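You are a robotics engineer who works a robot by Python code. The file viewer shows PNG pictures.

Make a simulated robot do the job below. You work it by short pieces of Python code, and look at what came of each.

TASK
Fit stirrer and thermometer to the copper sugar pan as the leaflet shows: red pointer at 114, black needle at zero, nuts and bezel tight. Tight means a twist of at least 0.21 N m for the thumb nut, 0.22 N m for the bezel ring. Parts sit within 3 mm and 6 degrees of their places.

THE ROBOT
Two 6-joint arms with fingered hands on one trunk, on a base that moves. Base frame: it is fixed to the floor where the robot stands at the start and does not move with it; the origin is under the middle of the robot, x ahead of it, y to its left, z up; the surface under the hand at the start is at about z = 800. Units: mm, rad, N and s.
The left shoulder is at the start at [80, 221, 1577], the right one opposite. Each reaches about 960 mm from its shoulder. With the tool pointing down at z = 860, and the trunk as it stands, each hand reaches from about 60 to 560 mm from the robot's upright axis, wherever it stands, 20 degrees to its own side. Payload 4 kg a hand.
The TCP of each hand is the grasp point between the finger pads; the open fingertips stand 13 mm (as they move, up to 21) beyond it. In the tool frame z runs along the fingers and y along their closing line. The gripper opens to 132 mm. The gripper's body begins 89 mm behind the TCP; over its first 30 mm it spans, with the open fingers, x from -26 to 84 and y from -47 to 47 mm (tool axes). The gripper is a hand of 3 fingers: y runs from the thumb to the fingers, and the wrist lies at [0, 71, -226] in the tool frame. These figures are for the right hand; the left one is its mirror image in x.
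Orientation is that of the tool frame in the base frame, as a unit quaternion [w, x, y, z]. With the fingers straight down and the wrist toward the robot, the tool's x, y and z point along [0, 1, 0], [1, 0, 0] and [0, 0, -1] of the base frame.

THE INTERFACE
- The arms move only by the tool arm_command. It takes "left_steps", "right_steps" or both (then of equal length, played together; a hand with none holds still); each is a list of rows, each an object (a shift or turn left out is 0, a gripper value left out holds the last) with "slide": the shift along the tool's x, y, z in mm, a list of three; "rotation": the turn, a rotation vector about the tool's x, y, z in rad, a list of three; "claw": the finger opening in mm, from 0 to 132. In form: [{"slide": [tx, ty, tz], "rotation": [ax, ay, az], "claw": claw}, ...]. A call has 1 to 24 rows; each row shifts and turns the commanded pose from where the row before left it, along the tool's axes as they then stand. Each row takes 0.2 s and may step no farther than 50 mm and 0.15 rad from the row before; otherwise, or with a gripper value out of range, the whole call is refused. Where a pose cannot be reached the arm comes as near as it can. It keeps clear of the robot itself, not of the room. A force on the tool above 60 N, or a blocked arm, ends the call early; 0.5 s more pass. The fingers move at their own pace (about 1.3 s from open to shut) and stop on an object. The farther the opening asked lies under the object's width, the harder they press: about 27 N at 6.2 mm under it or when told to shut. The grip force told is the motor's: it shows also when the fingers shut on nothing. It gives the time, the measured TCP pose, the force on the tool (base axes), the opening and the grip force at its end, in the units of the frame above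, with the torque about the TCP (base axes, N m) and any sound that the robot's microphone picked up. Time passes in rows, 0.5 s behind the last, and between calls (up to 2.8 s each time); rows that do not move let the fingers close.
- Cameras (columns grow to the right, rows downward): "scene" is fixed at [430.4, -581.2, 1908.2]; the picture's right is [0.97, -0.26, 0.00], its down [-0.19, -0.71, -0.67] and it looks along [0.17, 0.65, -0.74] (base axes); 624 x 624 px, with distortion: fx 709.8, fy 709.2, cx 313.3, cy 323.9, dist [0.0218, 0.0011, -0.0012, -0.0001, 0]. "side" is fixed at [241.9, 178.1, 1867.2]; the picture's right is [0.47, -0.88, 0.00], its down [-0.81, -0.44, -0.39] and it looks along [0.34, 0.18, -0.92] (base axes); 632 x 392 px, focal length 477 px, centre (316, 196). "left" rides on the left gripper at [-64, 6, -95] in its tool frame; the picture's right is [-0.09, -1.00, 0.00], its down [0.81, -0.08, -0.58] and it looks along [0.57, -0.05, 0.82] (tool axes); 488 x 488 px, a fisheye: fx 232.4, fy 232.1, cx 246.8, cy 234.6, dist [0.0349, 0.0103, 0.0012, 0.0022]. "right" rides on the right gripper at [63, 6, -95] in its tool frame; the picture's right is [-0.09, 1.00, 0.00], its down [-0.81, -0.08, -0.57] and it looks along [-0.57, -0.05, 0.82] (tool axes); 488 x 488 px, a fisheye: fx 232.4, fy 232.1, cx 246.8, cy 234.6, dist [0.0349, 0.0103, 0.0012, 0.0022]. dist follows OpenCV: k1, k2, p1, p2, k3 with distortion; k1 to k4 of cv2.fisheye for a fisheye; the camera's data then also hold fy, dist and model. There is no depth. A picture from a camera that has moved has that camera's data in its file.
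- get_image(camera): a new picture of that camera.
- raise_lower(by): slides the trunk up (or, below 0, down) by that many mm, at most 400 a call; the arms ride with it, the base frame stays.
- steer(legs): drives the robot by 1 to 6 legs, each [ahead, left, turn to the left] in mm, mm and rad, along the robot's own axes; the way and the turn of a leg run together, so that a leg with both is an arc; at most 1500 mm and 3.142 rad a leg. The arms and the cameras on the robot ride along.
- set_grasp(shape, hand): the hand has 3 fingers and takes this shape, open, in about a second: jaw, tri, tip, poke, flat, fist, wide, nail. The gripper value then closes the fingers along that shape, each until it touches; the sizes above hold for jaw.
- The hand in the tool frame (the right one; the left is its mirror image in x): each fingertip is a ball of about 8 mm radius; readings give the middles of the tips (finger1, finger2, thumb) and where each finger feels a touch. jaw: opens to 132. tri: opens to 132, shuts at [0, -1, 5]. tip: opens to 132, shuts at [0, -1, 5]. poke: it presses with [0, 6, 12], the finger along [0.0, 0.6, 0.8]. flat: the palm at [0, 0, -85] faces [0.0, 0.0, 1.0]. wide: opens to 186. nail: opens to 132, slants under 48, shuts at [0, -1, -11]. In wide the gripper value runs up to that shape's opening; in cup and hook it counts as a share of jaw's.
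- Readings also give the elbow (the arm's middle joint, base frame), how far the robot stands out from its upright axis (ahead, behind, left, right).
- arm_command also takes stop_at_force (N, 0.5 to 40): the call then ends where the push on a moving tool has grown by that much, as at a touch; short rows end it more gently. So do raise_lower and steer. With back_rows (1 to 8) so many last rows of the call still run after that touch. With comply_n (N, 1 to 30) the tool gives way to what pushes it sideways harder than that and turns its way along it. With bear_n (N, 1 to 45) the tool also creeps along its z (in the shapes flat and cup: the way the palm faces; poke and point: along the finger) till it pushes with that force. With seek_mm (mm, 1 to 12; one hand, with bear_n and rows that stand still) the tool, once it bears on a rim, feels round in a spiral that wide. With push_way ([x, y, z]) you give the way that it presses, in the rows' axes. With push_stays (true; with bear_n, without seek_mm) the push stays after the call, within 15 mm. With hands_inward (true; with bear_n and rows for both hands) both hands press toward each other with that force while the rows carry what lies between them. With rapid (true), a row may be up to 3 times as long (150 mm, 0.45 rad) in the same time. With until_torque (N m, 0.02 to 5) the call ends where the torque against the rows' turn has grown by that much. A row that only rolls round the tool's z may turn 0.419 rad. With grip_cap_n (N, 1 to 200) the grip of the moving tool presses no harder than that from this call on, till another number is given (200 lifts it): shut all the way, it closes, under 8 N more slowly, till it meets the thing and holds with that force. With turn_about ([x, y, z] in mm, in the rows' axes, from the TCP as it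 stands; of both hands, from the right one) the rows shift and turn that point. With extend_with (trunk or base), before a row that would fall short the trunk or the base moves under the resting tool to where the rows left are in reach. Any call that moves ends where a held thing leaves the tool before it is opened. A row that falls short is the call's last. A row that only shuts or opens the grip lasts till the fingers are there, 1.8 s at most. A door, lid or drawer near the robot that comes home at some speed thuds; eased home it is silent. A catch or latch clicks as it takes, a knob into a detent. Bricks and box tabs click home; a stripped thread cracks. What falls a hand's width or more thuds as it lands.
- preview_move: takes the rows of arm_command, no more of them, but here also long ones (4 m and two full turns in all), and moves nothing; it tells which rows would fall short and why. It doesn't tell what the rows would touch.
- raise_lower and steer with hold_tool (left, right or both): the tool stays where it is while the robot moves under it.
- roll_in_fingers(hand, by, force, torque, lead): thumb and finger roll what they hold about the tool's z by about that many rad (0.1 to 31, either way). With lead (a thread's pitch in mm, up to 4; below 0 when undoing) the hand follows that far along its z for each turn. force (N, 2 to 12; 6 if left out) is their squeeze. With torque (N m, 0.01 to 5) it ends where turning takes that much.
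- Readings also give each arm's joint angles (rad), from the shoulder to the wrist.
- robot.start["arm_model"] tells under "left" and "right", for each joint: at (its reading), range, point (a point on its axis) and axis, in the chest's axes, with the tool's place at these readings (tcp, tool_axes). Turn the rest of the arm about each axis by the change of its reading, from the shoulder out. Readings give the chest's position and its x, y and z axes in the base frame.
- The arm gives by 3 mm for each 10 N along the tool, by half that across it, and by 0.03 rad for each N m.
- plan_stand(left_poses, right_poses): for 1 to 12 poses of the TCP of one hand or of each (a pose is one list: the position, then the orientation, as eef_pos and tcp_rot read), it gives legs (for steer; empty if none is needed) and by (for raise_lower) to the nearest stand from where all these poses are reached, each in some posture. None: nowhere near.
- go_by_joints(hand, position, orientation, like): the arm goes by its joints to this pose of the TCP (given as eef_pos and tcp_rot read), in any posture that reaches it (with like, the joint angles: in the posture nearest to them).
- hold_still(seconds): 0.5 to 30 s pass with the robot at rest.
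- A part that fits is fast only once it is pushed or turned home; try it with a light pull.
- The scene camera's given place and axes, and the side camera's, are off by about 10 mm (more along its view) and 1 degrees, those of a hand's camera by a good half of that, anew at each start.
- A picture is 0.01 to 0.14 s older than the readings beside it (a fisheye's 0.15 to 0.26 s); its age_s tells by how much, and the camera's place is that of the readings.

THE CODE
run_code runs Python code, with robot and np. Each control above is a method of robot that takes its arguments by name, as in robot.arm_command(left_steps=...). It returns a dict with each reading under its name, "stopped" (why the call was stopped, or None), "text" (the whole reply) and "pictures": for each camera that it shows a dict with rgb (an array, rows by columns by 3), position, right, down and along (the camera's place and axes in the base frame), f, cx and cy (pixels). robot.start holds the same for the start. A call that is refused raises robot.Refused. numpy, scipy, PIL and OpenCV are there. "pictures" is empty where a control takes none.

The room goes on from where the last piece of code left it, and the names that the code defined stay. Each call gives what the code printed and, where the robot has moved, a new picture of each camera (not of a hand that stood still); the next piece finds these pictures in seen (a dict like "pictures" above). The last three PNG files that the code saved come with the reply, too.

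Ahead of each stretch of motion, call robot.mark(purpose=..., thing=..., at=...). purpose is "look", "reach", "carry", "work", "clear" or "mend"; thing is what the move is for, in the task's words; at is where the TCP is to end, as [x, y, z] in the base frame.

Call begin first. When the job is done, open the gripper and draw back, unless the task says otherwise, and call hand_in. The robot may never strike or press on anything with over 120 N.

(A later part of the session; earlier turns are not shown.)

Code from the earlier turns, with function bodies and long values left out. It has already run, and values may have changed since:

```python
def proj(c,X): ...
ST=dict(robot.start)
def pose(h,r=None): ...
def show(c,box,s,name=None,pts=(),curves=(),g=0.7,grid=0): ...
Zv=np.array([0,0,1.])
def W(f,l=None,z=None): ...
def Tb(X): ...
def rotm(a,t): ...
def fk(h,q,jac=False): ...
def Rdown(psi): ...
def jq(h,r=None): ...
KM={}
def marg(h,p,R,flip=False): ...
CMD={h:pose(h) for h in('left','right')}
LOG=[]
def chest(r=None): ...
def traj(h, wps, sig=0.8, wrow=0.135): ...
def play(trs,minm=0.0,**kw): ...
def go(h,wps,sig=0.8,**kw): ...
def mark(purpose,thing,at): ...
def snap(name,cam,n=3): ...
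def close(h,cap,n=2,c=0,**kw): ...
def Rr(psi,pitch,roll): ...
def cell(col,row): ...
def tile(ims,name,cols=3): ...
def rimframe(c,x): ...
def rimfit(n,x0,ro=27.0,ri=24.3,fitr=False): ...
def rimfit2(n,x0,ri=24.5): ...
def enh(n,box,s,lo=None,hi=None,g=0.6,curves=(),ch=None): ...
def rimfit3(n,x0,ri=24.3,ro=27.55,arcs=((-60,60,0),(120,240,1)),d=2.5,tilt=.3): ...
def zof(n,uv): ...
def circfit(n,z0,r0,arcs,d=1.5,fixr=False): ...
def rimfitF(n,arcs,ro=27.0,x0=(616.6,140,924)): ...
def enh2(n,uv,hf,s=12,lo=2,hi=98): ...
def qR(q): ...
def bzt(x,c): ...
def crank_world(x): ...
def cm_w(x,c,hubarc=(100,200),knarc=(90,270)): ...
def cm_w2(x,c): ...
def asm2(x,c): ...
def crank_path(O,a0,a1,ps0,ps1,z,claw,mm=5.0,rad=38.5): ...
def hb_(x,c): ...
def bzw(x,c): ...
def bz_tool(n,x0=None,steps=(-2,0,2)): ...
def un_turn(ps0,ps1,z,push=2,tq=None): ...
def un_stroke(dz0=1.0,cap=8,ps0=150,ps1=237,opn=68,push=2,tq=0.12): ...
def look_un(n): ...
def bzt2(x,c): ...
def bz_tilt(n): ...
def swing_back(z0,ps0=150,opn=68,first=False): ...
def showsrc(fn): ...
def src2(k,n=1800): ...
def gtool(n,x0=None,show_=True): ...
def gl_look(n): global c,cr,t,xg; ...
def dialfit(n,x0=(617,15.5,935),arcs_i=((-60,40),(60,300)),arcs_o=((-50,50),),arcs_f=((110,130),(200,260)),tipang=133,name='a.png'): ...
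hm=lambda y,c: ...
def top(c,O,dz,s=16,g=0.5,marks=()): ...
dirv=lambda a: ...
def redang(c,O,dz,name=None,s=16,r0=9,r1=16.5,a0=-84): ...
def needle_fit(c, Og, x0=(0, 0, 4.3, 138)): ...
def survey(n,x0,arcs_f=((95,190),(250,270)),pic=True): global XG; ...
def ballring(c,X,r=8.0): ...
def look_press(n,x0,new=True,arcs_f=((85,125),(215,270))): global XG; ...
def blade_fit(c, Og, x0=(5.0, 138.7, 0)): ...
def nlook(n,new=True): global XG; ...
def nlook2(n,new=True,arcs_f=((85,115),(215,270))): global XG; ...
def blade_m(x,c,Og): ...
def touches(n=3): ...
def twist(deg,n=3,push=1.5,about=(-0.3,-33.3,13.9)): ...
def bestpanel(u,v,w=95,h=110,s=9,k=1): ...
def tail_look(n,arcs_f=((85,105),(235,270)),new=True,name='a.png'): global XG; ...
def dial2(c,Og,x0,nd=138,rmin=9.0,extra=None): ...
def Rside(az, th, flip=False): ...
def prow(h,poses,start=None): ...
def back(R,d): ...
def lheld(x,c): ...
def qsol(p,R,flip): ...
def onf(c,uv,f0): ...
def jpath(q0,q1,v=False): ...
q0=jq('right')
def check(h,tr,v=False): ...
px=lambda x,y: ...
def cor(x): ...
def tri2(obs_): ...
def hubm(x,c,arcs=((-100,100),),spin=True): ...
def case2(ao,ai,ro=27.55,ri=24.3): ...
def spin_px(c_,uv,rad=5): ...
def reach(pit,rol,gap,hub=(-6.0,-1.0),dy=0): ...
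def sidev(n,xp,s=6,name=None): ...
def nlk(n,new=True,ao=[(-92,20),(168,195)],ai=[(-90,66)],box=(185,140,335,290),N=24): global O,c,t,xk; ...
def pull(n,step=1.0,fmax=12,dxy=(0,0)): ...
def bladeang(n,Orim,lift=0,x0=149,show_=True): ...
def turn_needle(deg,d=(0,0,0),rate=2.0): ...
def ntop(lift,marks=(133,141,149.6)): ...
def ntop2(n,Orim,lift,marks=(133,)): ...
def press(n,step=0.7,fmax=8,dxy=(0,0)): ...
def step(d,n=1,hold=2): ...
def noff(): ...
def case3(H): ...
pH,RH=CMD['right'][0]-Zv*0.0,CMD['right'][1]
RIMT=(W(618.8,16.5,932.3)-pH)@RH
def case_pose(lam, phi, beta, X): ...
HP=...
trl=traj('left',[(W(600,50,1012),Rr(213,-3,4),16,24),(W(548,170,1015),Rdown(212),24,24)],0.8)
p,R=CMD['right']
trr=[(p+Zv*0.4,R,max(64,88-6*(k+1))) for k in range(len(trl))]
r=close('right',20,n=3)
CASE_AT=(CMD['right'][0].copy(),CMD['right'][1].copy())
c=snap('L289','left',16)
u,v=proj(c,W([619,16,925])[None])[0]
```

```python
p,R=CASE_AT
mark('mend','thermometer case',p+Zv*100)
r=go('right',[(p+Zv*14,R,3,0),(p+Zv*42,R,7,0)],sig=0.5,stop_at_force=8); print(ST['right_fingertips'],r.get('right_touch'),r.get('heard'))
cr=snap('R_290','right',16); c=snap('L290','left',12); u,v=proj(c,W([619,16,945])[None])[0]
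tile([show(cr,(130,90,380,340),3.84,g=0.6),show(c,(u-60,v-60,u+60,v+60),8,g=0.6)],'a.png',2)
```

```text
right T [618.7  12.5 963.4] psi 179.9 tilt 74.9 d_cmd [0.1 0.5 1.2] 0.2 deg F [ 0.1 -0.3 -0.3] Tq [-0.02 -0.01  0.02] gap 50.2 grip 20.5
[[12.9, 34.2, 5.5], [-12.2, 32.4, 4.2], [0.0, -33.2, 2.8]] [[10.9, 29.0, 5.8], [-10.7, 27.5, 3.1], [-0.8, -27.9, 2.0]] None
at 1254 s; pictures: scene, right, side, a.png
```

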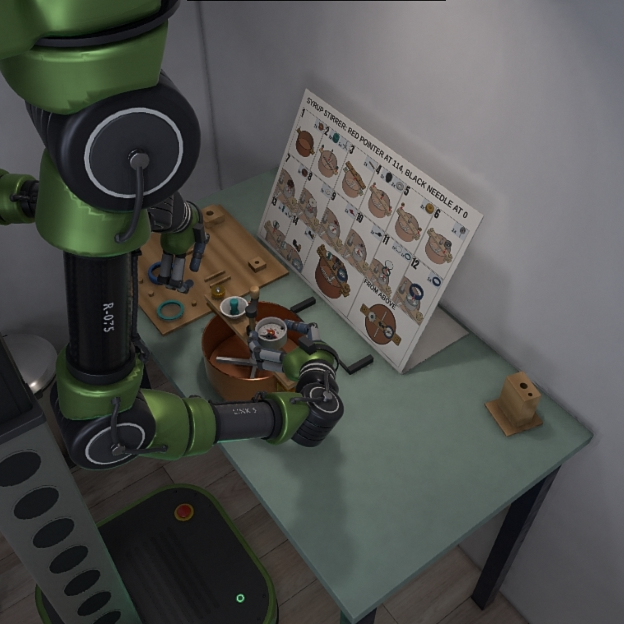

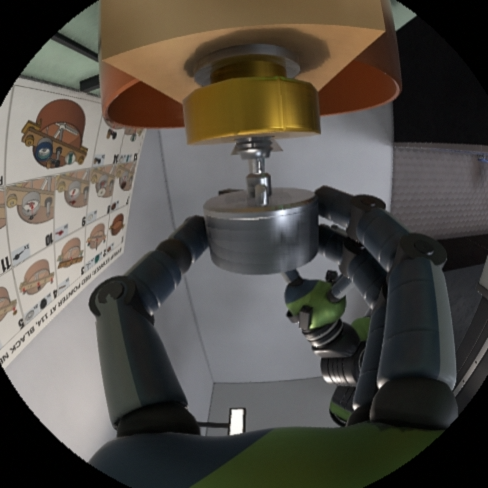

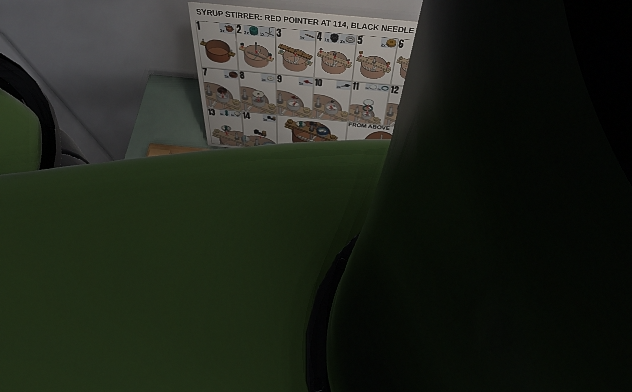

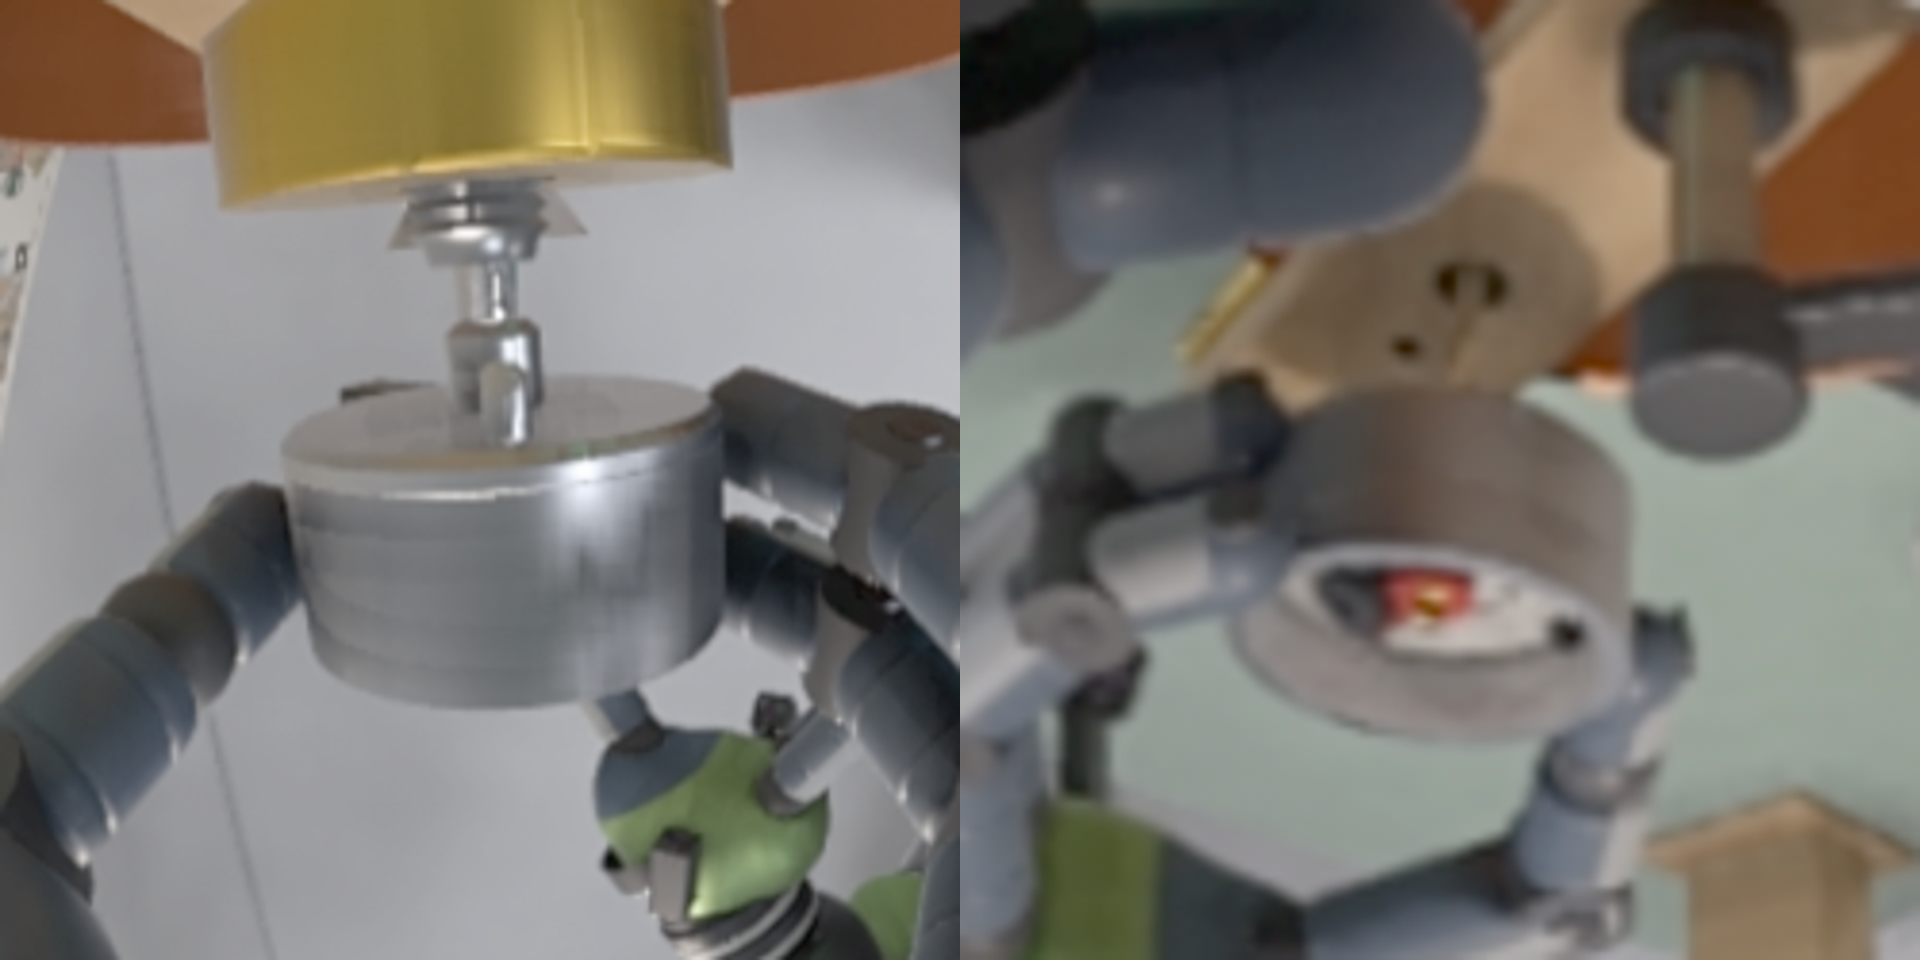

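```python
import time
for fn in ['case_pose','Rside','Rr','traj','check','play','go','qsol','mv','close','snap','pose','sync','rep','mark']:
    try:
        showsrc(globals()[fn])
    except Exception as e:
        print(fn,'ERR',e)
print(CMD['right'][0],Tb(CMD['right'][0]),RH,RIMT)
print(HP)
```

```text
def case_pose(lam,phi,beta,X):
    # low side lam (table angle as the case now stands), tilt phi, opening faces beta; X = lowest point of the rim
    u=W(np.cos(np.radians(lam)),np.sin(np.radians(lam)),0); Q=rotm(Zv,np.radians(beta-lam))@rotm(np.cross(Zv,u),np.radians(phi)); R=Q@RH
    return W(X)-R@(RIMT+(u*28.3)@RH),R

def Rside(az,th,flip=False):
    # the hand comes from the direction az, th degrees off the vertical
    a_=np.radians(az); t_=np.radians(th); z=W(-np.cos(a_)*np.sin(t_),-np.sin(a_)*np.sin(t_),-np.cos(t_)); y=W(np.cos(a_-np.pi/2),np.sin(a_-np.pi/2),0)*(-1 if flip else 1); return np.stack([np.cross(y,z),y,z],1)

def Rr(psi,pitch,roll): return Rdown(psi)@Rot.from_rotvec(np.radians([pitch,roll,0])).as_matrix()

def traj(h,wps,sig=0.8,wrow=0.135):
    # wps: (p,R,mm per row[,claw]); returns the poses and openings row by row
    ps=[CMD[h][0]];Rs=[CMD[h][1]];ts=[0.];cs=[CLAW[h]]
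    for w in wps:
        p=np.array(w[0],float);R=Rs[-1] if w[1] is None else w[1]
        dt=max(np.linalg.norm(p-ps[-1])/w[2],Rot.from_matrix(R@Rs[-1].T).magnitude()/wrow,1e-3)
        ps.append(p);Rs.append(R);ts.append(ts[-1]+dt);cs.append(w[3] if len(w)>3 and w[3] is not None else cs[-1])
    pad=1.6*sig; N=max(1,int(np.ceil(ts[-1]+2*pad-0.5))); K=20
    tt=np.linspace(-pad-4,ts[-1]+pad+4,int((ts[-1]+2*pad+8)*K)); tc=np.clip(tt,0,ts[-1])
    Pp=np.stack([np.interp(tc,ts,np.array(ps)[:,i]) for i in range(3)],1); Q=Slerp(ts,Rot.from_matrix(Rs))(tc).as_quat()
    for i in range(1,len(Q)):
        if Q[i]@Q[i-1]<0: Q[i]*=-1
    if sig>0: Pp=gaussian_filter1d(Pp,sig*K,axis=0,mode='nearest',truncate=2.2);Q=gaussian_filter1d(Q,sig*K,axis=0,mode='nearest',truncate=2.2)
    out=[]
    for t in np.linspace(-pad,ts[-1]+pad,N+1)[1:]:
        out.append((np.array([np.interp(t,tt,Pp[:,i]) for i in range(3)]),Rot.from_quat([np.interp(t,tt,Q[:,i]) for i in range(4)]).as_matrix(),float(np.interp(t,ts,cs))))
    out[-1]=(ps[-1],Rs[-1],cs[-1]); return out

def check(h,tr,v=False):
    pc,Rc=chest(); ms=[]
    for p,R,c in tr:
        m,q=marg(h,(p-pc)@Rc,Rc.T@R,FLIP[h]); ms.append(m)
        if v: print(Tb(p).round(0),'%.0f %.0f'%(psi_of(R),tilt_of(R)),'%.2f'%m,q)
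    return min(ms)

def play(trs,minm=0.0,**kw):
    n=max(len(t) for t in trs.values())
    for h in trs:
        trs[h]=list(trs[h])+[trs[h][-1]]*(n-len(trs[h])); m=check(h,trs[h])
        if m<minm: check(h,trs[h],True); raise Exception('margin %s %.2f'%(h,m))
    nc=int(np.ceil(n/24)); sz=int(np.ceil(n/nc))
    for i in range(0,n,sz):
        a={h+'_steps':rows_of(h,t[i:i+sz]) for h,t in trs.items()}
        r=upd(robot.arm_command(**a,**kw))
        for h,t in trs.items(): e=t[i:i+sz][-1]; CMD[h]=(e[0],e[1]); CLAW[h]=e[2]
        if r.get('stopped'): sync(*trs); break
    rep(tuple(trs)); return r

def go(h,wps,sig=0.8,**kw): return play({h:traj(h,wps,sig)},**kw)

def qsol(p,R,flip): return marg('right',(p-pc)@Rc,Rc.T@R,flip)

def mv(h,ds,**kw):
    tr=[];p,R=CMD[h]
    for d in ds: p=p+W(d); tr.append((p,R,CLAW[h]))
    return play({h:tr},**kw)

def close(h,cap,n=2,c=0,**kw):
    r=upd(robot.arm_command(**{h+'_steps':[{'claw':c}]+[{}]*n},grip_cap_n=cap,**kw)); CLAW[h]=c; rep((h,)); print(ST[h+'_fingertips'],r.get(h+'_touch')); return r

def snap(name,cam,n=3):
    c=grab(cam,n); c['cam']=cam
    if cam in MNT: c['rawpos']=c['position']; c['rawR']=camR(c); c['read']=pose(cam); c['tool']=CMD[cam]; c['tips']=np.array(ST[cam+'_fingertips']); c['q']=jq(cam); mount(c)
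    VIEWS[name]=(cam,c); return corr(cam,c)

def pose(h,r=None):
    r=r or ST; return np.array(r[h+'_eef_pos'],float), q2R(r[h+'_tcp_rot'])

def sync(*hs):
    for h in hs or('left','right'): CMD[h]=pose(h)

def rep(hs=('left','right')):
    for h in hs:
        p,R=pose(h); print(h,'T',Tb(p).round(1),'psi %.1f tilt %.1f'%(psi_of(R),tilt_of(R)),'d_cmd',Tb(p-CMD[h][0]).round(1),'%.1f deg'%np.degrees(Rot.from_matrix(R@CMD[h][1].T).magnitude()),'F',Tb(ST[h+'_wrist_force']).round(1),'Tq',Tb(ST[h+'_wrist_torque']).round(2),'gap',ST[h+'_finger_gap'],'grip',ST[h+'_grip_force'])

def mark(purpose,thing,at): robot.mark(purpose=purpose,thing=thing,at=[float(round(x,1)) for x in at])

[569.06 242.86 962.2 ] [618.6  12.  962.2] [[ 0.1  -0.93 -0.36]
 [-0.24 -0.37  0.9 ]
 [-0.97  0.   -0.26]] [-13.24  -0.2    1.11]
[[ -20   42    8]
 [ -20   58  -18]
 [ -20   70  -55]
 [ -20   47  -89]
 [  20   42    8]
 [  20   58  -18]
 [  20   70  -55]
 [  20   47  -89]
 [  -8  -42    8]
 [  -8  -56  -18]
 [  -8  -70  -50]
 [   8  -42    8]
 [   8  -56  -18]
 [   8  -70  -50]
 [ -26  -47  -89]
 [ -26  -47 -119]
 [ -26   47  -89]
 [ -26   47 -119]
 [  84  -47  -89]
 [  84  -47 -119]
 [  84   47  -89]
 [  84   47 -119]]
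at 1254 s; pictures: none, as the robot has not moved
```

```python
pc,Rc=chest()
cs=snap('tmpS','scene',2); cd=snap('tmpD','side',2); cr=snap('tmpR','right',2)
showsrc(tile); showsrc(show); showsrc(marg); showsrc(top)
from PIL import Image
def up(c,k): 
    im=c['rgb'] if isinstance(c,dict) else c
    return np.array(Image.fromarray(np.clip(im,0,255).astype(np.uint8)).resize((int(im.shape[1]*k),int(im.shape[0]*k)),Image.LANCZOS))
Image.fromarray(up(cs,1.6)).save('a.png'); Image.fromarray(up(cd,2)).save('b.png'); Image.fromarray(up(cr,2)).save('c.png')
for lam in (40,50,60,70,90):
  for beta in (225,240,255):
    s='lam %d beta %d: '%(lam,beta)
    for phi in (90,110,125,140,155):
        p,R=case_pose(lam,phi,beta,(640,-170,830)); m,q=qsol(p,R,True); hp=Tb(p+HP@R.T) if False else np.array([Tb(p+R@x) for x in HP])
        s+=' | %d m%.2f z%.0f'%(phi,m,hp[:,2].min()-799.5)
    print(s)
```

```text
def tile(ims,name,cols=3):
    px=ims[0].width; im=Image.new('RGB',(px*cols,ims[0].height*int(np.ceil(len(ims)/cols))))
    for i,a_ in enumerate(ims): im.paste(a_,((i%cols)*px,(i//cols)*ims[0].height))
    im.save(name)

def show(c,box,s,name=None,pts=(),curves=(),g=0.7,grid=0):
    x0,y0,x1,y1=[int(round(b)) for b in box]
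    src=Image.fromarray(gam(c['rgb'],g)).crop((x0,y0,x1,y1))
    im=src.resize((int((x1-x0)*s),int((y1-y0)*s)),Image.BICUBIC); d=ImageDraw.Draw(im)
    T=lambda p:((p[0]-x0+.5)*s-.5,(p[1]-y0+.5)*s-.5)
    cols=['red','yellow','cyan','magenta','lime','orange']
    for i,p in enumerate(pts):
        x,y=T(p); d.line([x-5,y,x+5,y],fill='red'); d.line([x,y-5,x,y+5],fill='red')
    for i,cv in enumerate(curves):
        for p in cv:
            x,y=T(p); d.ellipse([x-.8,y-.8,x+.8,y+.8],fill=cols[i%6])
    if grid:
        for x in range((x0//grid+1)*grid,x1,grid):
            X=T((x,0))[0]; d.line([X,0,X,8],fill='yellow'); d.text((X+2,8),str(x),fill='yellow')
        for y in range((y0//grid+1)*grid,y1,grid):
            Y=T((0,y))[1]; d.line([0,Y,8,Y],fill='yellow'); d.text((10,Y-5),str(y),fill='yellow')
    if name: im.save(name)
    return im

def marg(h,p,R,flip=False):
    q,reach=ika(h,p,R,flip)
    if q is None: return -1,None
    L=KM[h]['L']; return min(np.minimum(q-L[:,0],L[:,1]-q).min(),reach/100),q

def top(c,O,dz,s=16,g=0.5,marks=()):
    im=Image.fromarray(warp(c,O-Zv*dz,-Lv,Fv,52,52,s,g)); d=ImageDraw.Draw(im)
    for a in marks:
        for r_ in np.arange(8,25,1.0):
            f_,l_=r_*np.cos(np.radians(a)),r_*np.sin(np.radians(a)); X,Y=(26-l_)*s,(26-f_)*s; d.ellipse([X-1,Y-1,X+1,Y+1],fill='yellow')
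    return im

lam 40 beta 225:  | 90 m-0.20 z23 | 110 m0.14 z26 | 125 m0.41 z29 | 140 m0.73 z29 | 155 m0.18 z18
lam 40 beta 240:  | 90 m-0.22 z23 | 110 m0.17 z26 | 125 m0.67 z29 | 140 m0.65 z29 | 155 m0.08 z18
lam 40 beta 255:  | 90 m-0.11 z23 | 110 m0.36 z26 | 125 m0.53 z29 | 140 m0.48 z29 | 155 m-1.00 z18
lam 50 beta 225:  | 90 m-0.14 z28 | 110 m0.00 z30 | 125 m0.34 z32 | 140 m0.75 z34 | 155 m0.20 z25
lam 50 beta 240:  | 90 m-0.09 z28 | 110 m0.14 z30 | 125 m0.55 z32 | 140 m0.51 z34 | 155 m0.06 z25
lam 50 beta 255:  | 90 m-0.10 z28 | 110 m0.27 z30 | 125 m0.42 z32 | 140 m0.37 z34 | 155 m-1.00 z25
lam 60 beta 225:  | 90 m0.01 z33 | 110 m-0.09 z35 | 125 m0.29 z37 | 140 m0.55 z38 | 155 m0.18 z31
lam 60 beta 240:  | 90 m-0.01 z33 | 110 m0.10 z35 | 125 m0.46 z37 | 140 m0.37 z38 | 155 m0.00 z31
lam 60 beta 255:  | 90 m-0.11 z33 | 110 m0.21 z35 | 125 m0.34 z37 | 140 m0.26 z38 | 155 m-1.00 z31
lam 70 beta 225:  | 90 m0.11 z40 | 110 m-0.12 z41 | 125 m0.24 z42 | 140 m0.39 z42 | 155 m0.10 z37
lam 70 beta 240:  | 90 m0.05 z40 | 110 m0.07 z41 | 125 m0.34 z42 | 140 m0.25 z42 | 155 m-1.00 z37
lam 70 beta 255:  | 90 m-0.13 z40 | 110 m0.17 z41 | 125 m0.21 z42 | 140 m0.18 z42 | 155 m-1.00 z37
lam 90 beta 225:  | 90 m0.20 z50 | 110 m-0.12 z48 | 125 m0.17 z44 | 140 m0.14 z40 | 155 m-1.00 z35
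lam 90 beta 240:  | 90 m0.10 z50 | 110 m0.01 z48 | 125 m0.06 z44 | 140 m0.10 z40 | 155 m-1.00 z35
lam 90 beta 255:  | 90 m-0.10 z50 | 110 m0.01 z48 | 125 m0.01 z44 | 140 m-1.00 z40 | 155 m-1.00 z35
at 1254 s; pictures: a.png, b.png, c.png
```

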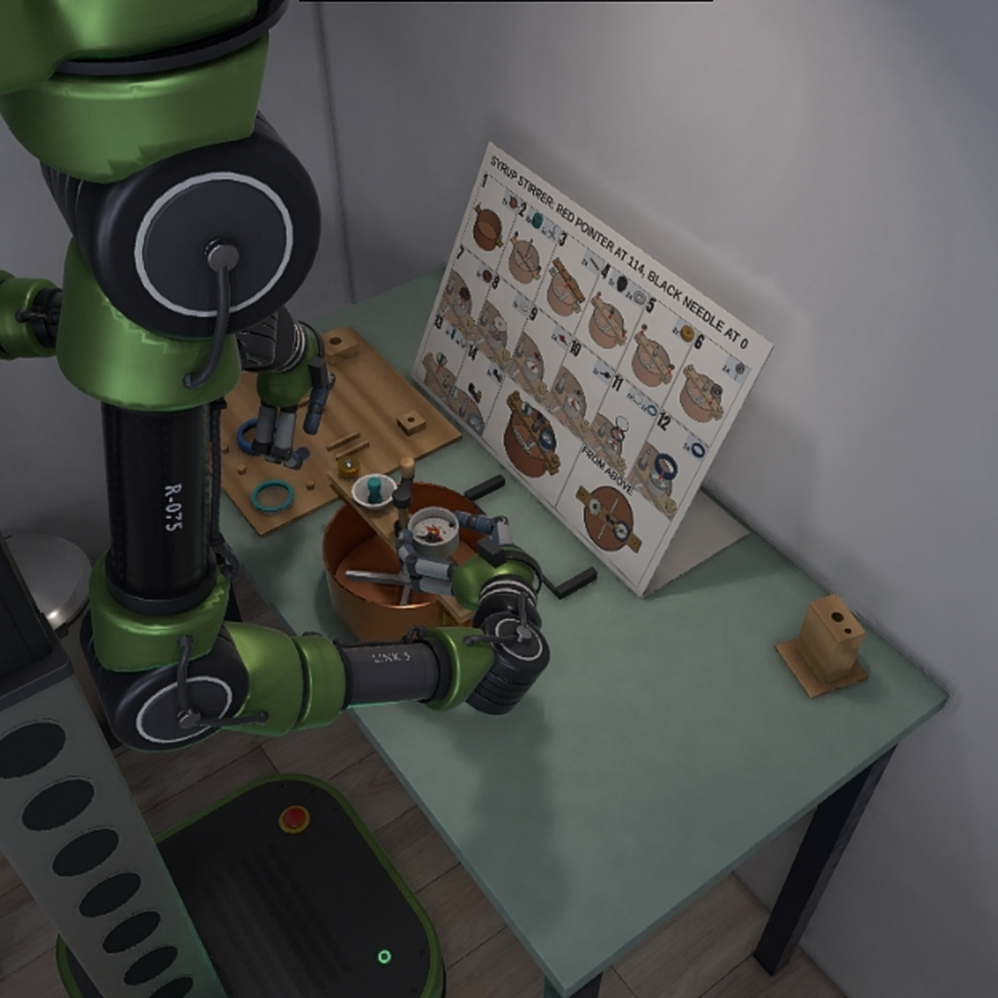

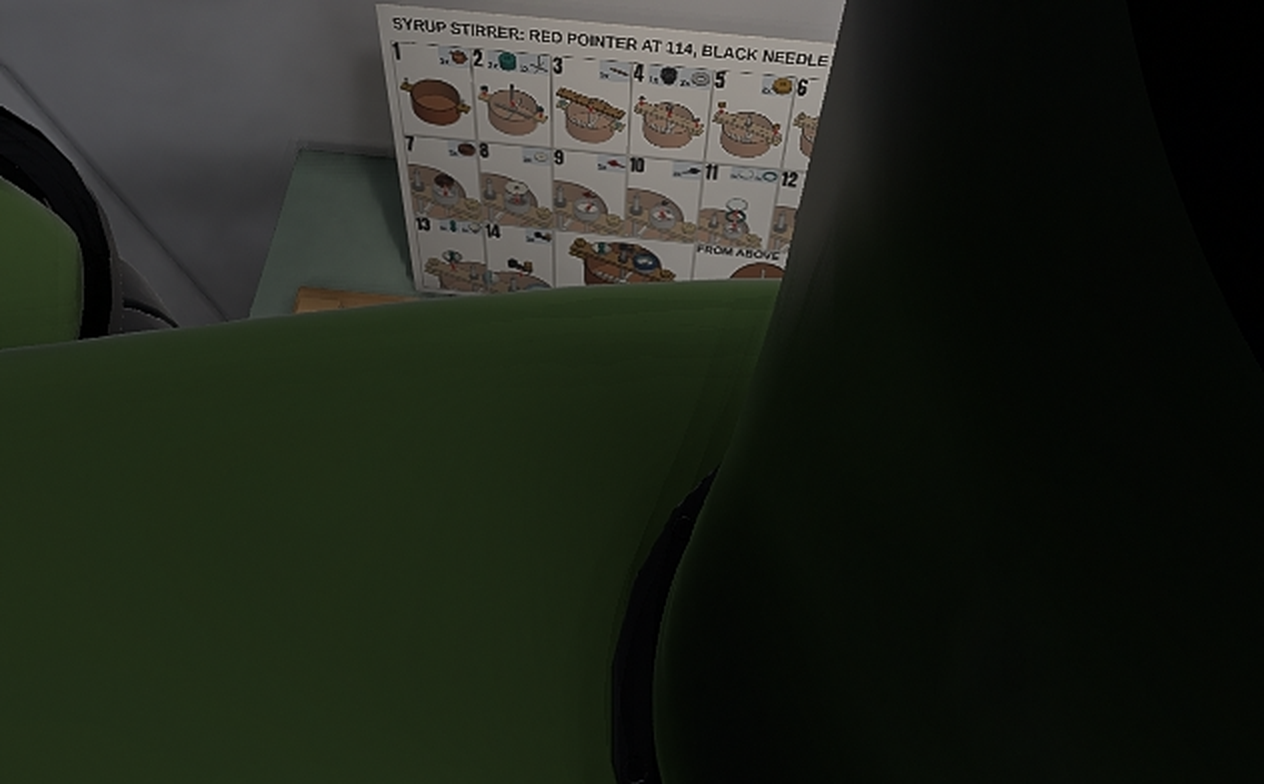

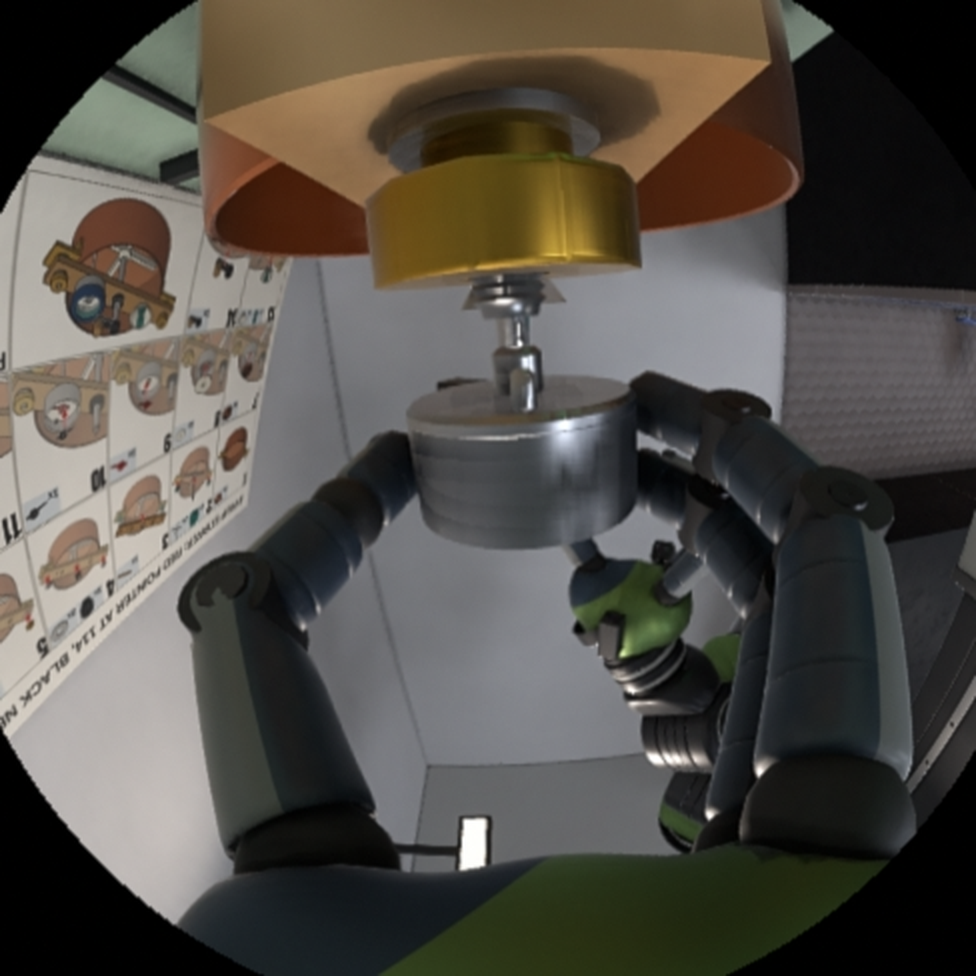

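```python
print(KM['right']['L'].round(2)); print(jq('right'))
for lam,beta in ((50,240),(70,225),(90,225)):
    print(lam,beta)
    for phi in range(0,151,15):
        p,R=case_pose(lam,phi,beta,(640,-170,830+max(0,(90-phi))*1.3)); m,q=qsol(p,R,True); print(phi,Tb(p).round(0),'%.2f'%m,None if q is None else q.round(2))
# sounds heard so far
import re
for i,r in enumerate(LOG):
    t=r.get('text','') if isinstance(r,dict) else str(r)
    s=[k for k in (r.keys() if isinstance(r,dict) else []) if 'sound' in k]
    if s and r[s[0]]: print(i,r.get('time'),r[s[0]])
```

```text
[[-1.87  1.87]
 [-1.15  2.16]
 [ 0.03  2.57]
 [-2.86  2.86]
 [-2.01  2.01]
 [-3.    3.  ]]
[ 0.13 -0.34  1.42 -1.48  0.97 -0.64]
50 240
0 [ 654. -141.  935.] -1.00 None
15 [ 655. -139.  924.] -0.12 [-0.66  0.23  0.85  2.74  2.13 -2.14]
30 [ 655. -139.  913.] -0.03 [-0.63  0.07  1.19  2.8   2.04 -2.19]
45 [ 653. -141.  902.] -0.02 [-0.56 -0.08  1.43  2.88  1.87 -2.23]
60 [ 651. -145.  890.] -0.12 [-0.47 -0.22  1.59  2.98  1.65 -2.31]
75 [ 648. -151.  877.] -0.25 [-0.32 -0.34  1.67  3.11  1.38 -2.47]
90 [ 644. -158.  862.] -0.09 [-0.09 -0.42  1.65 -2.95  1.13 -2.78]
105 [ 640. -165.  864.] -0.03 [ 0.23 -0.46  1.6  -2.63  1.08  3.03]
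120 [ 635. -173.  864.] 0.43 [ 0.56 -0.42  1.46 -2.37  1.22  2.57]
135 [ 631. -180.  861.] 0.57 [ 0.83 -0.31  1.2  -2.23  1.43  2.25]
150 [ 627. -187.  857.] 0.27 [ 0.99 -0.11  0.76 -2.15  1.59  1.98]
70 225
0 [ 662. -146.  935.] -1.00 None
15 [ 664. -144.  924.] -1.00 None
30 [ 663. -145.  913.] -0.24 [-0.37  0.31  0.89 -3.1   2.09 -1.93]
45 [ 662. -146.  903.] -0.19 [-0.32  0.12  1.23 -3.05  2.01 -2.02]
60 [ 658. -150.  891.] -0.13 [-0.24 -0.04  1.46 -2.99  1.86 -2.15]
75 [ 654. -155.  878.] -0.03 [-0.12 -0.18  1.59 -2.89  1.67 -2.34]
90 [ 648. -160.  863.] 0.11 [ 0.05 -0.29  1.61 -2.75  1.47 -2.62]
105 [ 642. -166.  865.] 0.02 [ 0.29 -0.36  1.6  -2.56  1.4  -2.99]
120 [ 635. -173.  864.] 0.11 [ 0.56 -0.36  1.47 -2.37  1.45  2.89]
135 [ 629. -179.  862.] 0.43 [ 0.8  -0.28  1.23 -2.25  1.58  2.52]
150 [ 624. -185.  857.] 0.32 [ 0.97 -0.1   0.81 -2.19  1.68  2.17]
90 225
0 [ 663. -147.  935.] -1.00 None
15 [ 665. -145.  924.] -1.00 None
30 [ 665. -146.  914.] -0.05 [-0.21  0.46  0.63 -2.87  2.05 -1.85]
45 [ 663. -147.  903.] -0.07 [-0.15  0.24  1.04 -2.81  2.07 -1.98]
60 [ 659. -151.  891.] 0.00 [-0.06  0.09  1.28 -2.75  2.01 -2.16]
75 [ 655. -156.  878.] 0.10 [ 0.06 -0.03  1.4  -2.68  1.9  -2.39]
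90 [ 649. -161.  863.] 0.20 [ 0.22 -0.11  1.42 -2.59  1.81 -2.69]
105 [ 643. -168.  865.] -0.00 [ 0.41 -0.17  1.4  -2.5   1.79 -3.01]
120 [ 636. -174.  865.] 0.07 [ 0.6  -0.15  1.27 -2.41  1.82  2.94]
135 [ 630. -180.  862.] 0.15 [ 0.77 -0.07  1.01 -2.37  1.86  2.59]
150 [ 624. -186.  857.] 0.01 [ 0.88  0.23  0.31 -2.39  1.77  2.11]
at 1254 s; pictures: none, as the robot has not moved
```

```python
for i,r in enumerate(LOG):
    t=r.get('text','')
    m=re.findall(r'[^\n]*(?:heard|sound|microphone)[^\n]*',t)
    if m: print(i,r['clock'],m[0][-90:])
def clear_of(p,R,q):
    hp=np.array([Tb(p+R@x) for x in HP]); P_,RR,J,pts=fk('right',q,True)
    arm=np.array([Tb(pc+Rc@x) for x in pts]); return hp[:,2].min()-799.5, arm[4], arm[2]
res=[]
for X in [(600,-170),(680,-170),(600,-260),(680,-260),(760,-260)]:
  for lam in range(0,360,15):
    for beta in range(0,360,15):
        ok=True; ms=[];zz=[]
        for phi in (105,122,140):
            p,R=case_pose(lam,phi,beta,(X[0],X[1],830)); m,q=qsol(p,R,True)
            if q is None or m<0.12: ok=False;break
            hz,wr,el=clear_of(p,R,q); ms.append(m); zz.append(min(hz,wr[2]-799.5-65))
            if phi==105: q0=q
            elif abs(q-q0).max()>1.5: ok=False;break
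        if not ok or min(zz)<3: continue
        res.append((X,lam,beta,min(ms),min(zz),q0.round(2),q.round(2),wr.round(0)))
print(len(res))
for r_ in res:
    if r_[5][5]<0 or (90<r_[1]<270): print(r_[0],r_[1],r_[2],'m%.2f z%.0f'%r_[3:5],*r_[5:])
```

```text
392 951.4 heard: snap
484 1142.0 heard: snap, snap
536 1228.0 heard: pop
109
(600, -170) 15 210 m0.23 z3 [-1.06 -0.32  1.19  2.23  1.02 -0.63] [-1.36 -0.19  0.72  1.68  1.19  0.43] [375. -74. 894.]
(600, -170) 15 225 m0.30 z3 [-1.06 -0.43  1.26  2.1   0.83 -0.72] [-1.43 -0.32  0.79  1.49  1.09  0.48] [ 358. -136.  894.]
(600, -170) 30 165 m0.20 z20 [-0.77 -0.13  1.21  2.53  1.21 -0.45] [-1.08  0.02  0.68  1.97  1.3   0.44] [464.  29. 924.]
(600, -170) 30 180 m0.36 z20 [-0.84 -0.25  1.31  2.5   1.1  -0.59] [-1.2  -0.15  0.86  1.88  1.22  0.39] [417. -13. 924.]
(600, -170) 30 195 m0.39 z20 [-0.88 -0.36  1.39  2.47  0.95 -0.75] [-1.31 -0.29  0.97  1.75  1.11  0.4 ] [383. -66. 924.]
(600, -170) 30 210 m0.40 z20 [-0.85 -0.47  1.46  2.46  0.77 -0.96] [-1.35 -0.41  1.03  1.55  0.98  0.46] [ 364. -126.  924.]
(600, -170) 45 135 m0.19 z27 [-0.58 -0.12  1.31  2.64  1.21 -0.2 ] [-0.93  0.11  0.68  2.07  1.37  0.56] [528.  54. 946.]
(600, -170) 45 150 m0.23 z27 [-0.64 -0.21  1.4   2.64  1.11 -0.37] [-1.05 -0.06  0.88  1.99  1.29  0.48] [472.  27. 946.]
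(600, -170) 45 165 m0.21 z27 [-0.68 -0.3   1.47  2.65  1.   -0.57] [-1.16 -0.21  1.02  1.9   1.18  0.45] [426. -13. 946.]
(600, -170) 45 180 m0.17 z27 [-0.69 -0.4   1.54  2.69  0.87 -0.81] [-1.25 -0.34  1.11  1.78  1.05  0.45] [391. -64. 946.]
(600, -170) 60 135 m0.20 z35 [-0.55 -0.29  1.53  2.66  0.98 -0.2 ] [-1.03 -0.1   0.98  1.97  1.29  0.61] [476.  24. 960.]
(600, -170) 60 150 m0.12 z35 [-0.56 -0.37  1.58  2.74  0.86 -0.47] [-1.13 -0.24  1.11  1.88  1.17  0.58] [430. -14. 960.]
(600, -170) 75 135 m0.16 z44 [-0.47 -0.44  1.64  2.7   0.66 -0.23] [-1.13 -0.25  1.13  1.82  1.19  0.75] [430. -16. 963.]
(600, -170) 105 90 m0.32 z33 [-0.75 -0.42  1.52  1.88  0.98  1.24] [-1.05 -0.02  0.81  1.76  1.47  1.19] [475.  31. 939.]
(600, -170) 105 105 m0.50 z33 [-0.66 -0.51  1.56  1.74  0.67  1.2 ] [-1.16 -0.18  0.96  1.66  1.37  1.17] [427.  -8. 939.]
(600, -170) 105 120 m0.57 z33 [-0.39 -0.58  1.59  1.37  0.22  1.31] [-1.26 -0.31  1.06  1.53  1.25  1.2 ] [391. -59. 939.]
(600, -170) 120 90 m0.23 z27 [-0.93 -0.45  1.39  1.58  1.13  1.64] [-1.18 -0.06  0.72  1.59  1.51  1.39] [428.   1. 914.]
(600, -170) 120 105 m0.38 z27 [-0.76 -0.54  1.43  1.23  0.8   1.78] [-1.29 -0.21  0.86  1.47  1.42  1.4 ] [390. -50. 914.]
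(600, -170) 135 105 m0.14 z17 [-0.86 -0.5   1.19  0.94  1.1   2.16] [-1.4  -0.17  0.61  1.29  1.56  1.68] [366. -96. 882.]
(680, -170) 15 210 m0.16 z3 [-0.73 -0.2   1.1   2.15  0.82 -0.85] [-0.81 -0.09  0.63  1.18  0.91  0.46] [454. -74. 894.]
(680, -170) 30 180 m0.25 z20 [-0.63 -0.09  1.17  2.49  1.   -0.77] [-0.86 -0.03  0.74  1.64  1.    0.35] [497. -13. 924.]
(680, -170) 30 195 m0.36 z20 [-0.62 -0.22  1.29  2.5   0.85 -1.  ] [-0.81 -0.19  0.9   1.38  0.79  0.37] [462. -66. 924.]
(680, -170) 45 150 m0.21 z27 [-0.5  -0.03  1.22  2.65  1.05 -0.51] [-0.81  0.09  0.7   1.84  1.12  0.45] [552.  28. 946.]
(680, -170) 45 165 m0.18 z27 [-0.51 -0.14  1.33  2.69  0.95 -0.75] [-0.84 -0.09  0.92  1.71  0.95  0.38] [505. -12. 946.]
(680, -170) 60 135 m0.16 z35 [-0.42 -0.11  1.37  2.71  0.94 -0.35] [-0.79  0.04  0.82  1.84  1.11  0.56] [556.  25. 960.]
(680, -170) 75 120 m0.23 z44 [-0.38 -0.19  1.46  2.63  0.79 -0.07] [-0.79  0.03  0.85  1.78  1.13  0.74] [556.  23. 963.]
(680, -170) 105 90 m0.13 z33 [-0.51 -0.27  1.41  1.86  0.8   1.11] [-0.81  0.14  0.59  1.58  1.31  1.22] [554.  31. 939.]
(680, -170) 105 105 m0.36 z33 [-0.41 -0.36  1.47  1.79  0.47  1.  ] [-0.84 -0.06  0.85  1.43  1.14  1.17] [506.  -8. 939.]
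(680, -170) 105 120 m0.55 z33 [-0.22 -0.41  1.51  1.98  0.07  0.6 ] [-0.8  -0.22  1.    1.18  0.94  1.25] [470. -59. 939.]
(680, -170) 120 105 m0.29 z27 [-0.38 -0.4   1.36  0.91  0.5   1.9 ] [-0.84 -0.11  0.78  1.09  1.16  1.47] [469. -49. 914.]
(600, -260) 15 180 m0.15 z3 [-0.62 -0.22  1.12  2.27  1.09 -0.61] [-0.86 -0.07  0.61  1.7   1.2   0.42] [453. -64. 894.]
(600, -260) 15 195 m0.26 z3 [-0.65 -0.34  1.21  2.17  0.92 -0.7 ] [-0.91 -0.23  0.75  1.51  1.1   0.44] [ 407. -109.  894.]
(600, -260) 15 210 m0.31 z3 [-0.56 -0.46  1.27  2.02  0.67 -0.82] [-0.62 -0.34  0.8   0.93  0.87  0.61] [ 374. -164.  894.]
(600, -260) 30 150 m0.24 z20 [-0.41 -0.15  1.23  2.52  1.16 -0.52] [-0.73 -0.02  0.73  1.91  1.25  0.4 ] [520. -32. 924.]
(600, -260) 30 165 m0.38 z20 [-0.47 -0.26  1.33  2.49  1.04 -0.68] [-0.82 -0.18  0.89  1.79  1.14  0.37] [464. -61. 924.]
(600, -260) 30 180 m0.40 z20 [-0.48 -0.38  1.41  2.47  0.88 -0.86] [-0.87 -0.32  0.99  1.62  1.    0.4 ] [ 417. -103.  924.]
(600, -260) 45 120 m0.23 z27 [-0.23 -0.12  1.32  2.64  1.17 -0.28] [-0.59  0.07  0.72  2.02  1.32  0.53] [588. -24. 946.]
(600, -260) 45 135 m0.22 z27 [-0.28 -0.22  1.4   2.64  1.07 -0.46] [-0.69 -0.09  0.92  1.94  1.23  0.45] [527. -36. 946.]
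(600, -260) 45 150 m0.20 z27 [-0.31 -0.31  1.48  2.66  0.95 -0.68] [-0.78 -0.24  1.05  1.83  1.1   0.43] [472. -62. 946.]
(600, -260) 45 165 m0.13 z27 [-0.29 -0.4   1.54  2.73  0.81 -0.96] [-0.82 -0.37  1.13  1.66  0.93  0.45] [ 425. -102.  946.]
(600, -260) 60 105 m0.22 z35 [-0.16 -0.21  1.46  2.64  1.05 -0.08] [-0.57  0.02  0.85  2.    1.33  0.64] [590. -29. 960.]
(600, -260) 60 120 m0.17 z35 [-0.18 -0.29  1.53  2.69  0.93 -0.31] [-0.67 -0.13  1.01  1.92  1.22  0.58] [530. -40. 960.]
(600, -260) 75 105 m0.26 z44 [-0.13 -0.37  1.6   2.6   0.77 -0.02] [-0.67 -0.14  1.04  1.86  1.24  0.75] [530. -41. 963.]
(600, -260) 105 60 m0.15 z33 [-0.37 -0.34  1.46  1.94  1.12  1.26] [-0.59  0.12  0.62  1.8   1.51  1.23] [592. -22. 939.]
(600, -260) 105 75 m0.36 z33 [-0.33 -0.43  1.52  1.83  0.85  1.2 ] [-0.7  -0.06  0.85  1.69  1.41  1.17] [531. -33. 939.]
(600, -260) 105 90 m0.54 z33 [-0.19 -0.52  1.57  1.67  0.5   1.16] [-0.79 -0.21  0.99  1.57  1.29  1.17] [474. -59. 939.]
(600, -260) 105 105 m0.46 z33 [ 0.12 -0.57  1.59  0.01  0.05  2.54] [-0.84 -0.35  1.08  1.4   1.14  1.23] [426. -98. 939.]
(600, -260) 120 75 m0.27 z27 [-0.48 -0.46  1.4   1.46  0.98  1.66] [-0.81 -0.1   0.76  1.5   1.45  1.39] [478. -50. 914.]
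(600, -260) 120 90 m0.41 z27 [-0.17 -0.55  1.43  0.88  0.58  1.97] [-0.88 -0.25  0.89  1.35  1.34  1.43] [428. -89. 914.]
(600, -260) 135 90 m0.16 z17 [-0.01 -0.5   1.19  0.27  0.88  2.53] [-0.91 -0.21  0.64  1.08  1.47  1.72] [ 393. -127.  882.]
(680, -260) 15 195 m0.15 z3 [-0.43 -0.18  1.09  2.14  0.8  -0.87] [-0.49 -0.08  0.62  1.13  0.89  0.48] [ 486. -108.  894.]
(680, -260) 30 165 m0.24 z20 [-0.35 -0.08  1.16  2.49  0.99 -0.79] [-0.56 -0.02  0.72  1.61  0.98  0.35] [544. -61. 924.]
(680, -260) 30 180 m0.36 z20 [-0.33 -0.2   1.27  2.51  0.83 -1.03] [-0.5  -0.18  0.89  1.34  0.76  0.37] [ 497. -103.  924.]
(680, -260) 45 135 m0.19 z27 [-0.22 -0.01  1.2   2.65  1.04 -0.52] [-0.52  0.11  0.67  1.82  1.1   0.45] [607. -36. 946.]
(680, -260) 45 150 m0.17 z27 [-0.23 -0.12  1.31  2.69  0.94 -0.77] [-0.54 -0.08  0.9   1.69  0.93  0.37] [552. -62. 946.]
(680, -260) 60 120 m0.15 z35 [-0.14 -0.09  1.34  2.71  0.93 -0.37] [-0.51  0.06  0.8   1.82  1.09  0.56] [610. -39. 960.]
(680, -260) 75 105 m0.22 z44 [-0.1  -0.17  1.44  2.64  0.78 -0.09] [-0.5   0.05  0.83  1.76  1.11  0.74] [610. -41. 963.]
(680, -260) 90 105 m0.27 z40 [-0.04 -0.3   1.52  2.6   0.46 -0.03] [-0.53 -0.11  0.97  1.52  0.99  0.93] [554. -64. 956.]
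(680, -260) 105 90 m0.35 z33 [-0.12 -0.34  1.46  1.8   0.45  0.98] [-0.55 -0.05  0.83  1.4   1.12  1.18] [554. -58. 939.]
(680, -260) 105 105 m0.53 z33 [ 0.06 -0.39  1.5   2.2   0.06  0.37] [-0.5  -0.2   0.99  1.14  0.91  1.26] [506. -98. 939.]
(680, -260) 120 90 m0.27 z27 [-0.09 -0.38  1.35  0.87  0.47  1.92] [-0.54 -0.1   0.77  1.05  1.14  1.49] [507. -88. 914.]
(760, -260) 45 150 m0.15 z27 [-0.18  0.11  1.06  2.69  0.9  -0.81] [-0.41  0.15  0.62  1.56  0.83  0.44] [632. -62. 946.]
(760, -260) 90 105 m0.23 z40 [-0.03 -0.1   1.34  2.63  0.47 -0.07] [-0.4   0.11  0.72  1.4   0.9   0.99] [634. -64. 956.]
(760, -260) 105 105 m0.30 z33 [ 0.04 -0.2   1.35  2.45  0.11  0.13] [-0.35 -0.01  0.79  0.99  0.82  1.33] [586. -97. 939.]
at 1254 s; pictures: none, as the robot has not moved
```

```python
res=[]
for X in [(600,-200),(680,-200),(600,-270),(680,-270),(750,-270)]:
  for lam in range(30,166,15):
    for beta in range(0,360,15):
        ok=True; ms=[];zz=[]
        for phi in (100,122,145):
            p,R=case_pose(lam,phi,beta,(X[0],X[1],830)); m,q=qsol(p,R,False)
            if q is None or m<0.15: ok=False;break
            hz,wr,el=clear_of(p,R,q); ms.append(m); zz.append(min(hz,wr[2]-799.5-65))
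            if phi==100: q0=q
            elif abs(q-q0).max()>1.5: ok=False;break
        if not ok or min(zz)<10 or not(-5<q0[3]+q0[5]<0.5): continue
        res.append((X,lam,beta,min(ms),min(zz),q0.round(2),q.round(2),wr.round(0),Tb(p+R@np.array([0,0,-100])).round(0)))
print(len(res))
for r_ in res: print(r_[0],r_[1],r_[2],'m%.2f z%.0f'%r_[3:5],*r_[5:])
```

```text
28
(600, -200) 30 240 m0.37 z18 [ 0.13 -0.6   1.54  0.43 -0.53 -0.12] [ 1.39 -0.25  0.85  0.94 -1.53 -1.43] [ 370. -284.  907.] [ 488. -219.  864.]
(600, -200) 30 255 m0.24 z18 [ 0.62 -0.56  1.52  0.62 -0.88 -0.92] [ 1.27 -0.1   0.73  0.82 -1.61 -1.46] [ 400. -341.  907.] [ 497. -247.  864.]
(600, -200) 45 240 m0.36 z27 [ 0.33 -0.56  1.65  0.42 -0.99 -0.21] [ 1.27 -0.2   0.93  0.8  -1.65 -1.24] [ 398. -334.  927.] [ 493. -242.  876.]
(600, -200) 45 255 m0.29 z27 [ 0.53 -0.5   1.63  0.41 -1.19 -0.62] [ 1.15 -0.05  0.78  0.68 -1.72 -1.3 ] [ 440. -382.  927.] [ 508. -268.  876.]
(600, -200) 60 240 m0.23 z34 [ 0.41 -0.46  1.67  0.39 -1.39 -0.17] [ 1.14 -0.1   0.89  0.69 -1.78 -1.11] [ 439. -377.  939.] [ 505. -264.  886.]
(600, -200) 60 255 m0.19 z34 [ 0.47 -0.4   1.63  0.32 -1.52 -0.45] [ 1.02  0.07  0.7   0.56 -1.82 -1.21] [ 491. -413.  939.] [ 525. -286.  886.]
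(600, -200) 90 90 m0.17 z38 [-0.38 -0.41  1.62 -0.84 -0.8  -2.46] [-0.88  0.09  0.65 -1.29 -1.47 -2.08] [530.  31. 936.] [600. -86. 893.]
(600, -200) 90 105 m0.21 z38 [-0.3  -0.48  1.66 -0.7  -0.56 -2.79] [-1.   -0.08  0.85 -1.38 -1.38 -2.14] [472.   5. 936.] [570. -90. 893.]
(600, -200) 105 90 m0.21 z32 [-0.49 -0.5   1.59 -1.3  -0.72 -1.92] [-1.   -0.    0.7  -1.45 -1.47 -1.94] [475.  10. 921.] [574. -89. 891.]
(600, -200) 105 105 m0.38 z32 [-0.28 -0.57  1.62 -1.45 -0.3  -2.02] [-1.12 -0.17  0.86 -1.56 -1.38 -1.95] [425. -30. 921.] [ 546. -100.  891.]
(680, -200) 30 240 m0.30 z18 [ 0.06 -0.43  1.47  0.32 -0.59  0.05] [ 0.81 -0.17  0.79  1.38 -1.24 -1.28] [ 449. -284.  907.] [ 568. -219.  864.]
(680, -200) 45 240 m0.35 z27 [ 0.2  -0.38  1.55  0.39 -1.02 -0.03] [ 0.88 -0.1   0.84  1.09 -1.45 -1.08] [ 478. -334.  927.] [ 573. -242.  876.]
(680, -200) 60 240 m0.26 z34 [ 0.28 -0.27  1.54  0.41 -1.39 -0.03] [ 0.86  0.02  0.75  0.9  -1.63 -0.98] [ 519. -378.  939.] [ 585. -264.  886.]
(680, -200) 105 105 m0.25 z32 [-0.16 -0.39  1.52 -1.09 -0.23 -2.44] [-0.79 -0.04  0.74 -1.82 -1.17 -1.92] [504. -30. 921.] [ 626. -100.  891.]
(600, -270) 30 225 m0.34 z18 [ 0.39 -0.57  1.53  0.42 -0.54 -0.1 ] [ 1.53 -0.24  0.85  1.03 -1.47 -1.39] [ 355. -291.  907.] [ 487. -259.  864.]
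(600, -270) 30 240 m0.23 z18 [ 0.82 -0.53  1.51  0.61 -0.86 -0.85] [ 1.46 -0.09  0.71  0.88 -1.57 -1.44] [ 370. -354.  907.] [ 488. -289.  864.]
(600, -270) 45 225 m0.39 z27 [ 0.57 -0.53  1.64  0.42 -1.   -0.18] [ 1.45 -0.18  0.91  0.86 -1.61 -1.2 ] [ 370. -347.  927.] [ 486. -283.  876.]
(600, -270) 45 240 m0.26 z27 [ 0.76 -0.47  1.61  0.41 -1.19 -0.58] [ 1.35 -0.02  0.75  0.73 -1.69 -1.28] [ 399. -404.  927.] [ 493. -312.  876.]
(600, -270) 60 225 m0.25 z34 [ 0.65 -0.42  1.65  0.4  -1.39 -0.15] [ 1.35 -0.08  0.87  0.73 -1.75 -1.08] [ 399. -399.  939.] [ 492. -307.  886.]
(600, -270) 60 240 m0.18 z34 [ 0.71 -0.36  1.61  0.32 -1.52 -0.43] [ 1.24  0.1   0.65  0.6  -1.79 -1.19] [ 440. -447.  938.] [ 505. -334.  886.]
(600, -270) 90 90 m0.15 z38 [-0.   -0.44  1.64 -0.66 -0.55 -2.85] [-0.68 -0.06  0.84 -1.42 -1.34 -2.14] [529. -38. 936.] [ 600. -156.  893.]
(600, -270) 105 75 m0.19 z32 [-0.17 -0.47  1.57 -1.29 -0.67 -1.97] [-0.68  0.02  0.67 -1.49 -1.44 -1.94] [533. -34. 921.] [ 603. -156.  891.]
(600, -270) 105 90 m0.37 z32 [ 0.03 -0.54  1.6  -1.39 -0.26 -2.1 ] [-0.78 -0.15  0.85 -1.62 -1.33 -1.95] [474. -60. 921.] [ 574. -159.  891.]
(680, -270) 30 240 m0.16 z18 [ 0.47 -0.39  1.44  0.52 -0.76 -0.46] [ 1.05 -0.01  0.63  1.2  -1.37 -1.32] [ 449. -354.  907.] [ 568. -289.  864.]
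(680, -270) 45 225 m0.37 z27 [ 0.36 -0.36  1.54  0.37 -0.99  0.07] [ 1.03 -0.12  0.85  1.16 -1.38 -1.05] [ 450. -347.  927.] [ 566. -283.  876.]
(680, -270) 45 240 m0.16 z27 [ 0.51 -0.32  1.51  0.41 -1.15 -0.33] [ 1.05  0.07  0.63  0.97 -1.53 -1.16] [ 478. -404.  927.] [ 573. -312.  876.]
(680, -270) 60 225 m0.28 z34 [ 0.46 -0.25  1.53  0.42 -1.36  0.04] [ 1.04  0.01  0.77  0.96 -1.58 -0.94] [ 478. -399.  939.] [ 572. -307.  886.]
(680, -270) 105 90 m0.18 z32 [ 0.02 -0.35  1.5  -1.14 -0.3  -2.36] [-0.54  0.03  0.66 -1.81 -1.18 -1.91] [554. -59. 921.] [ 654. -159.  891.]
at 1254 s; pictures: none, as the robot has not moved
```

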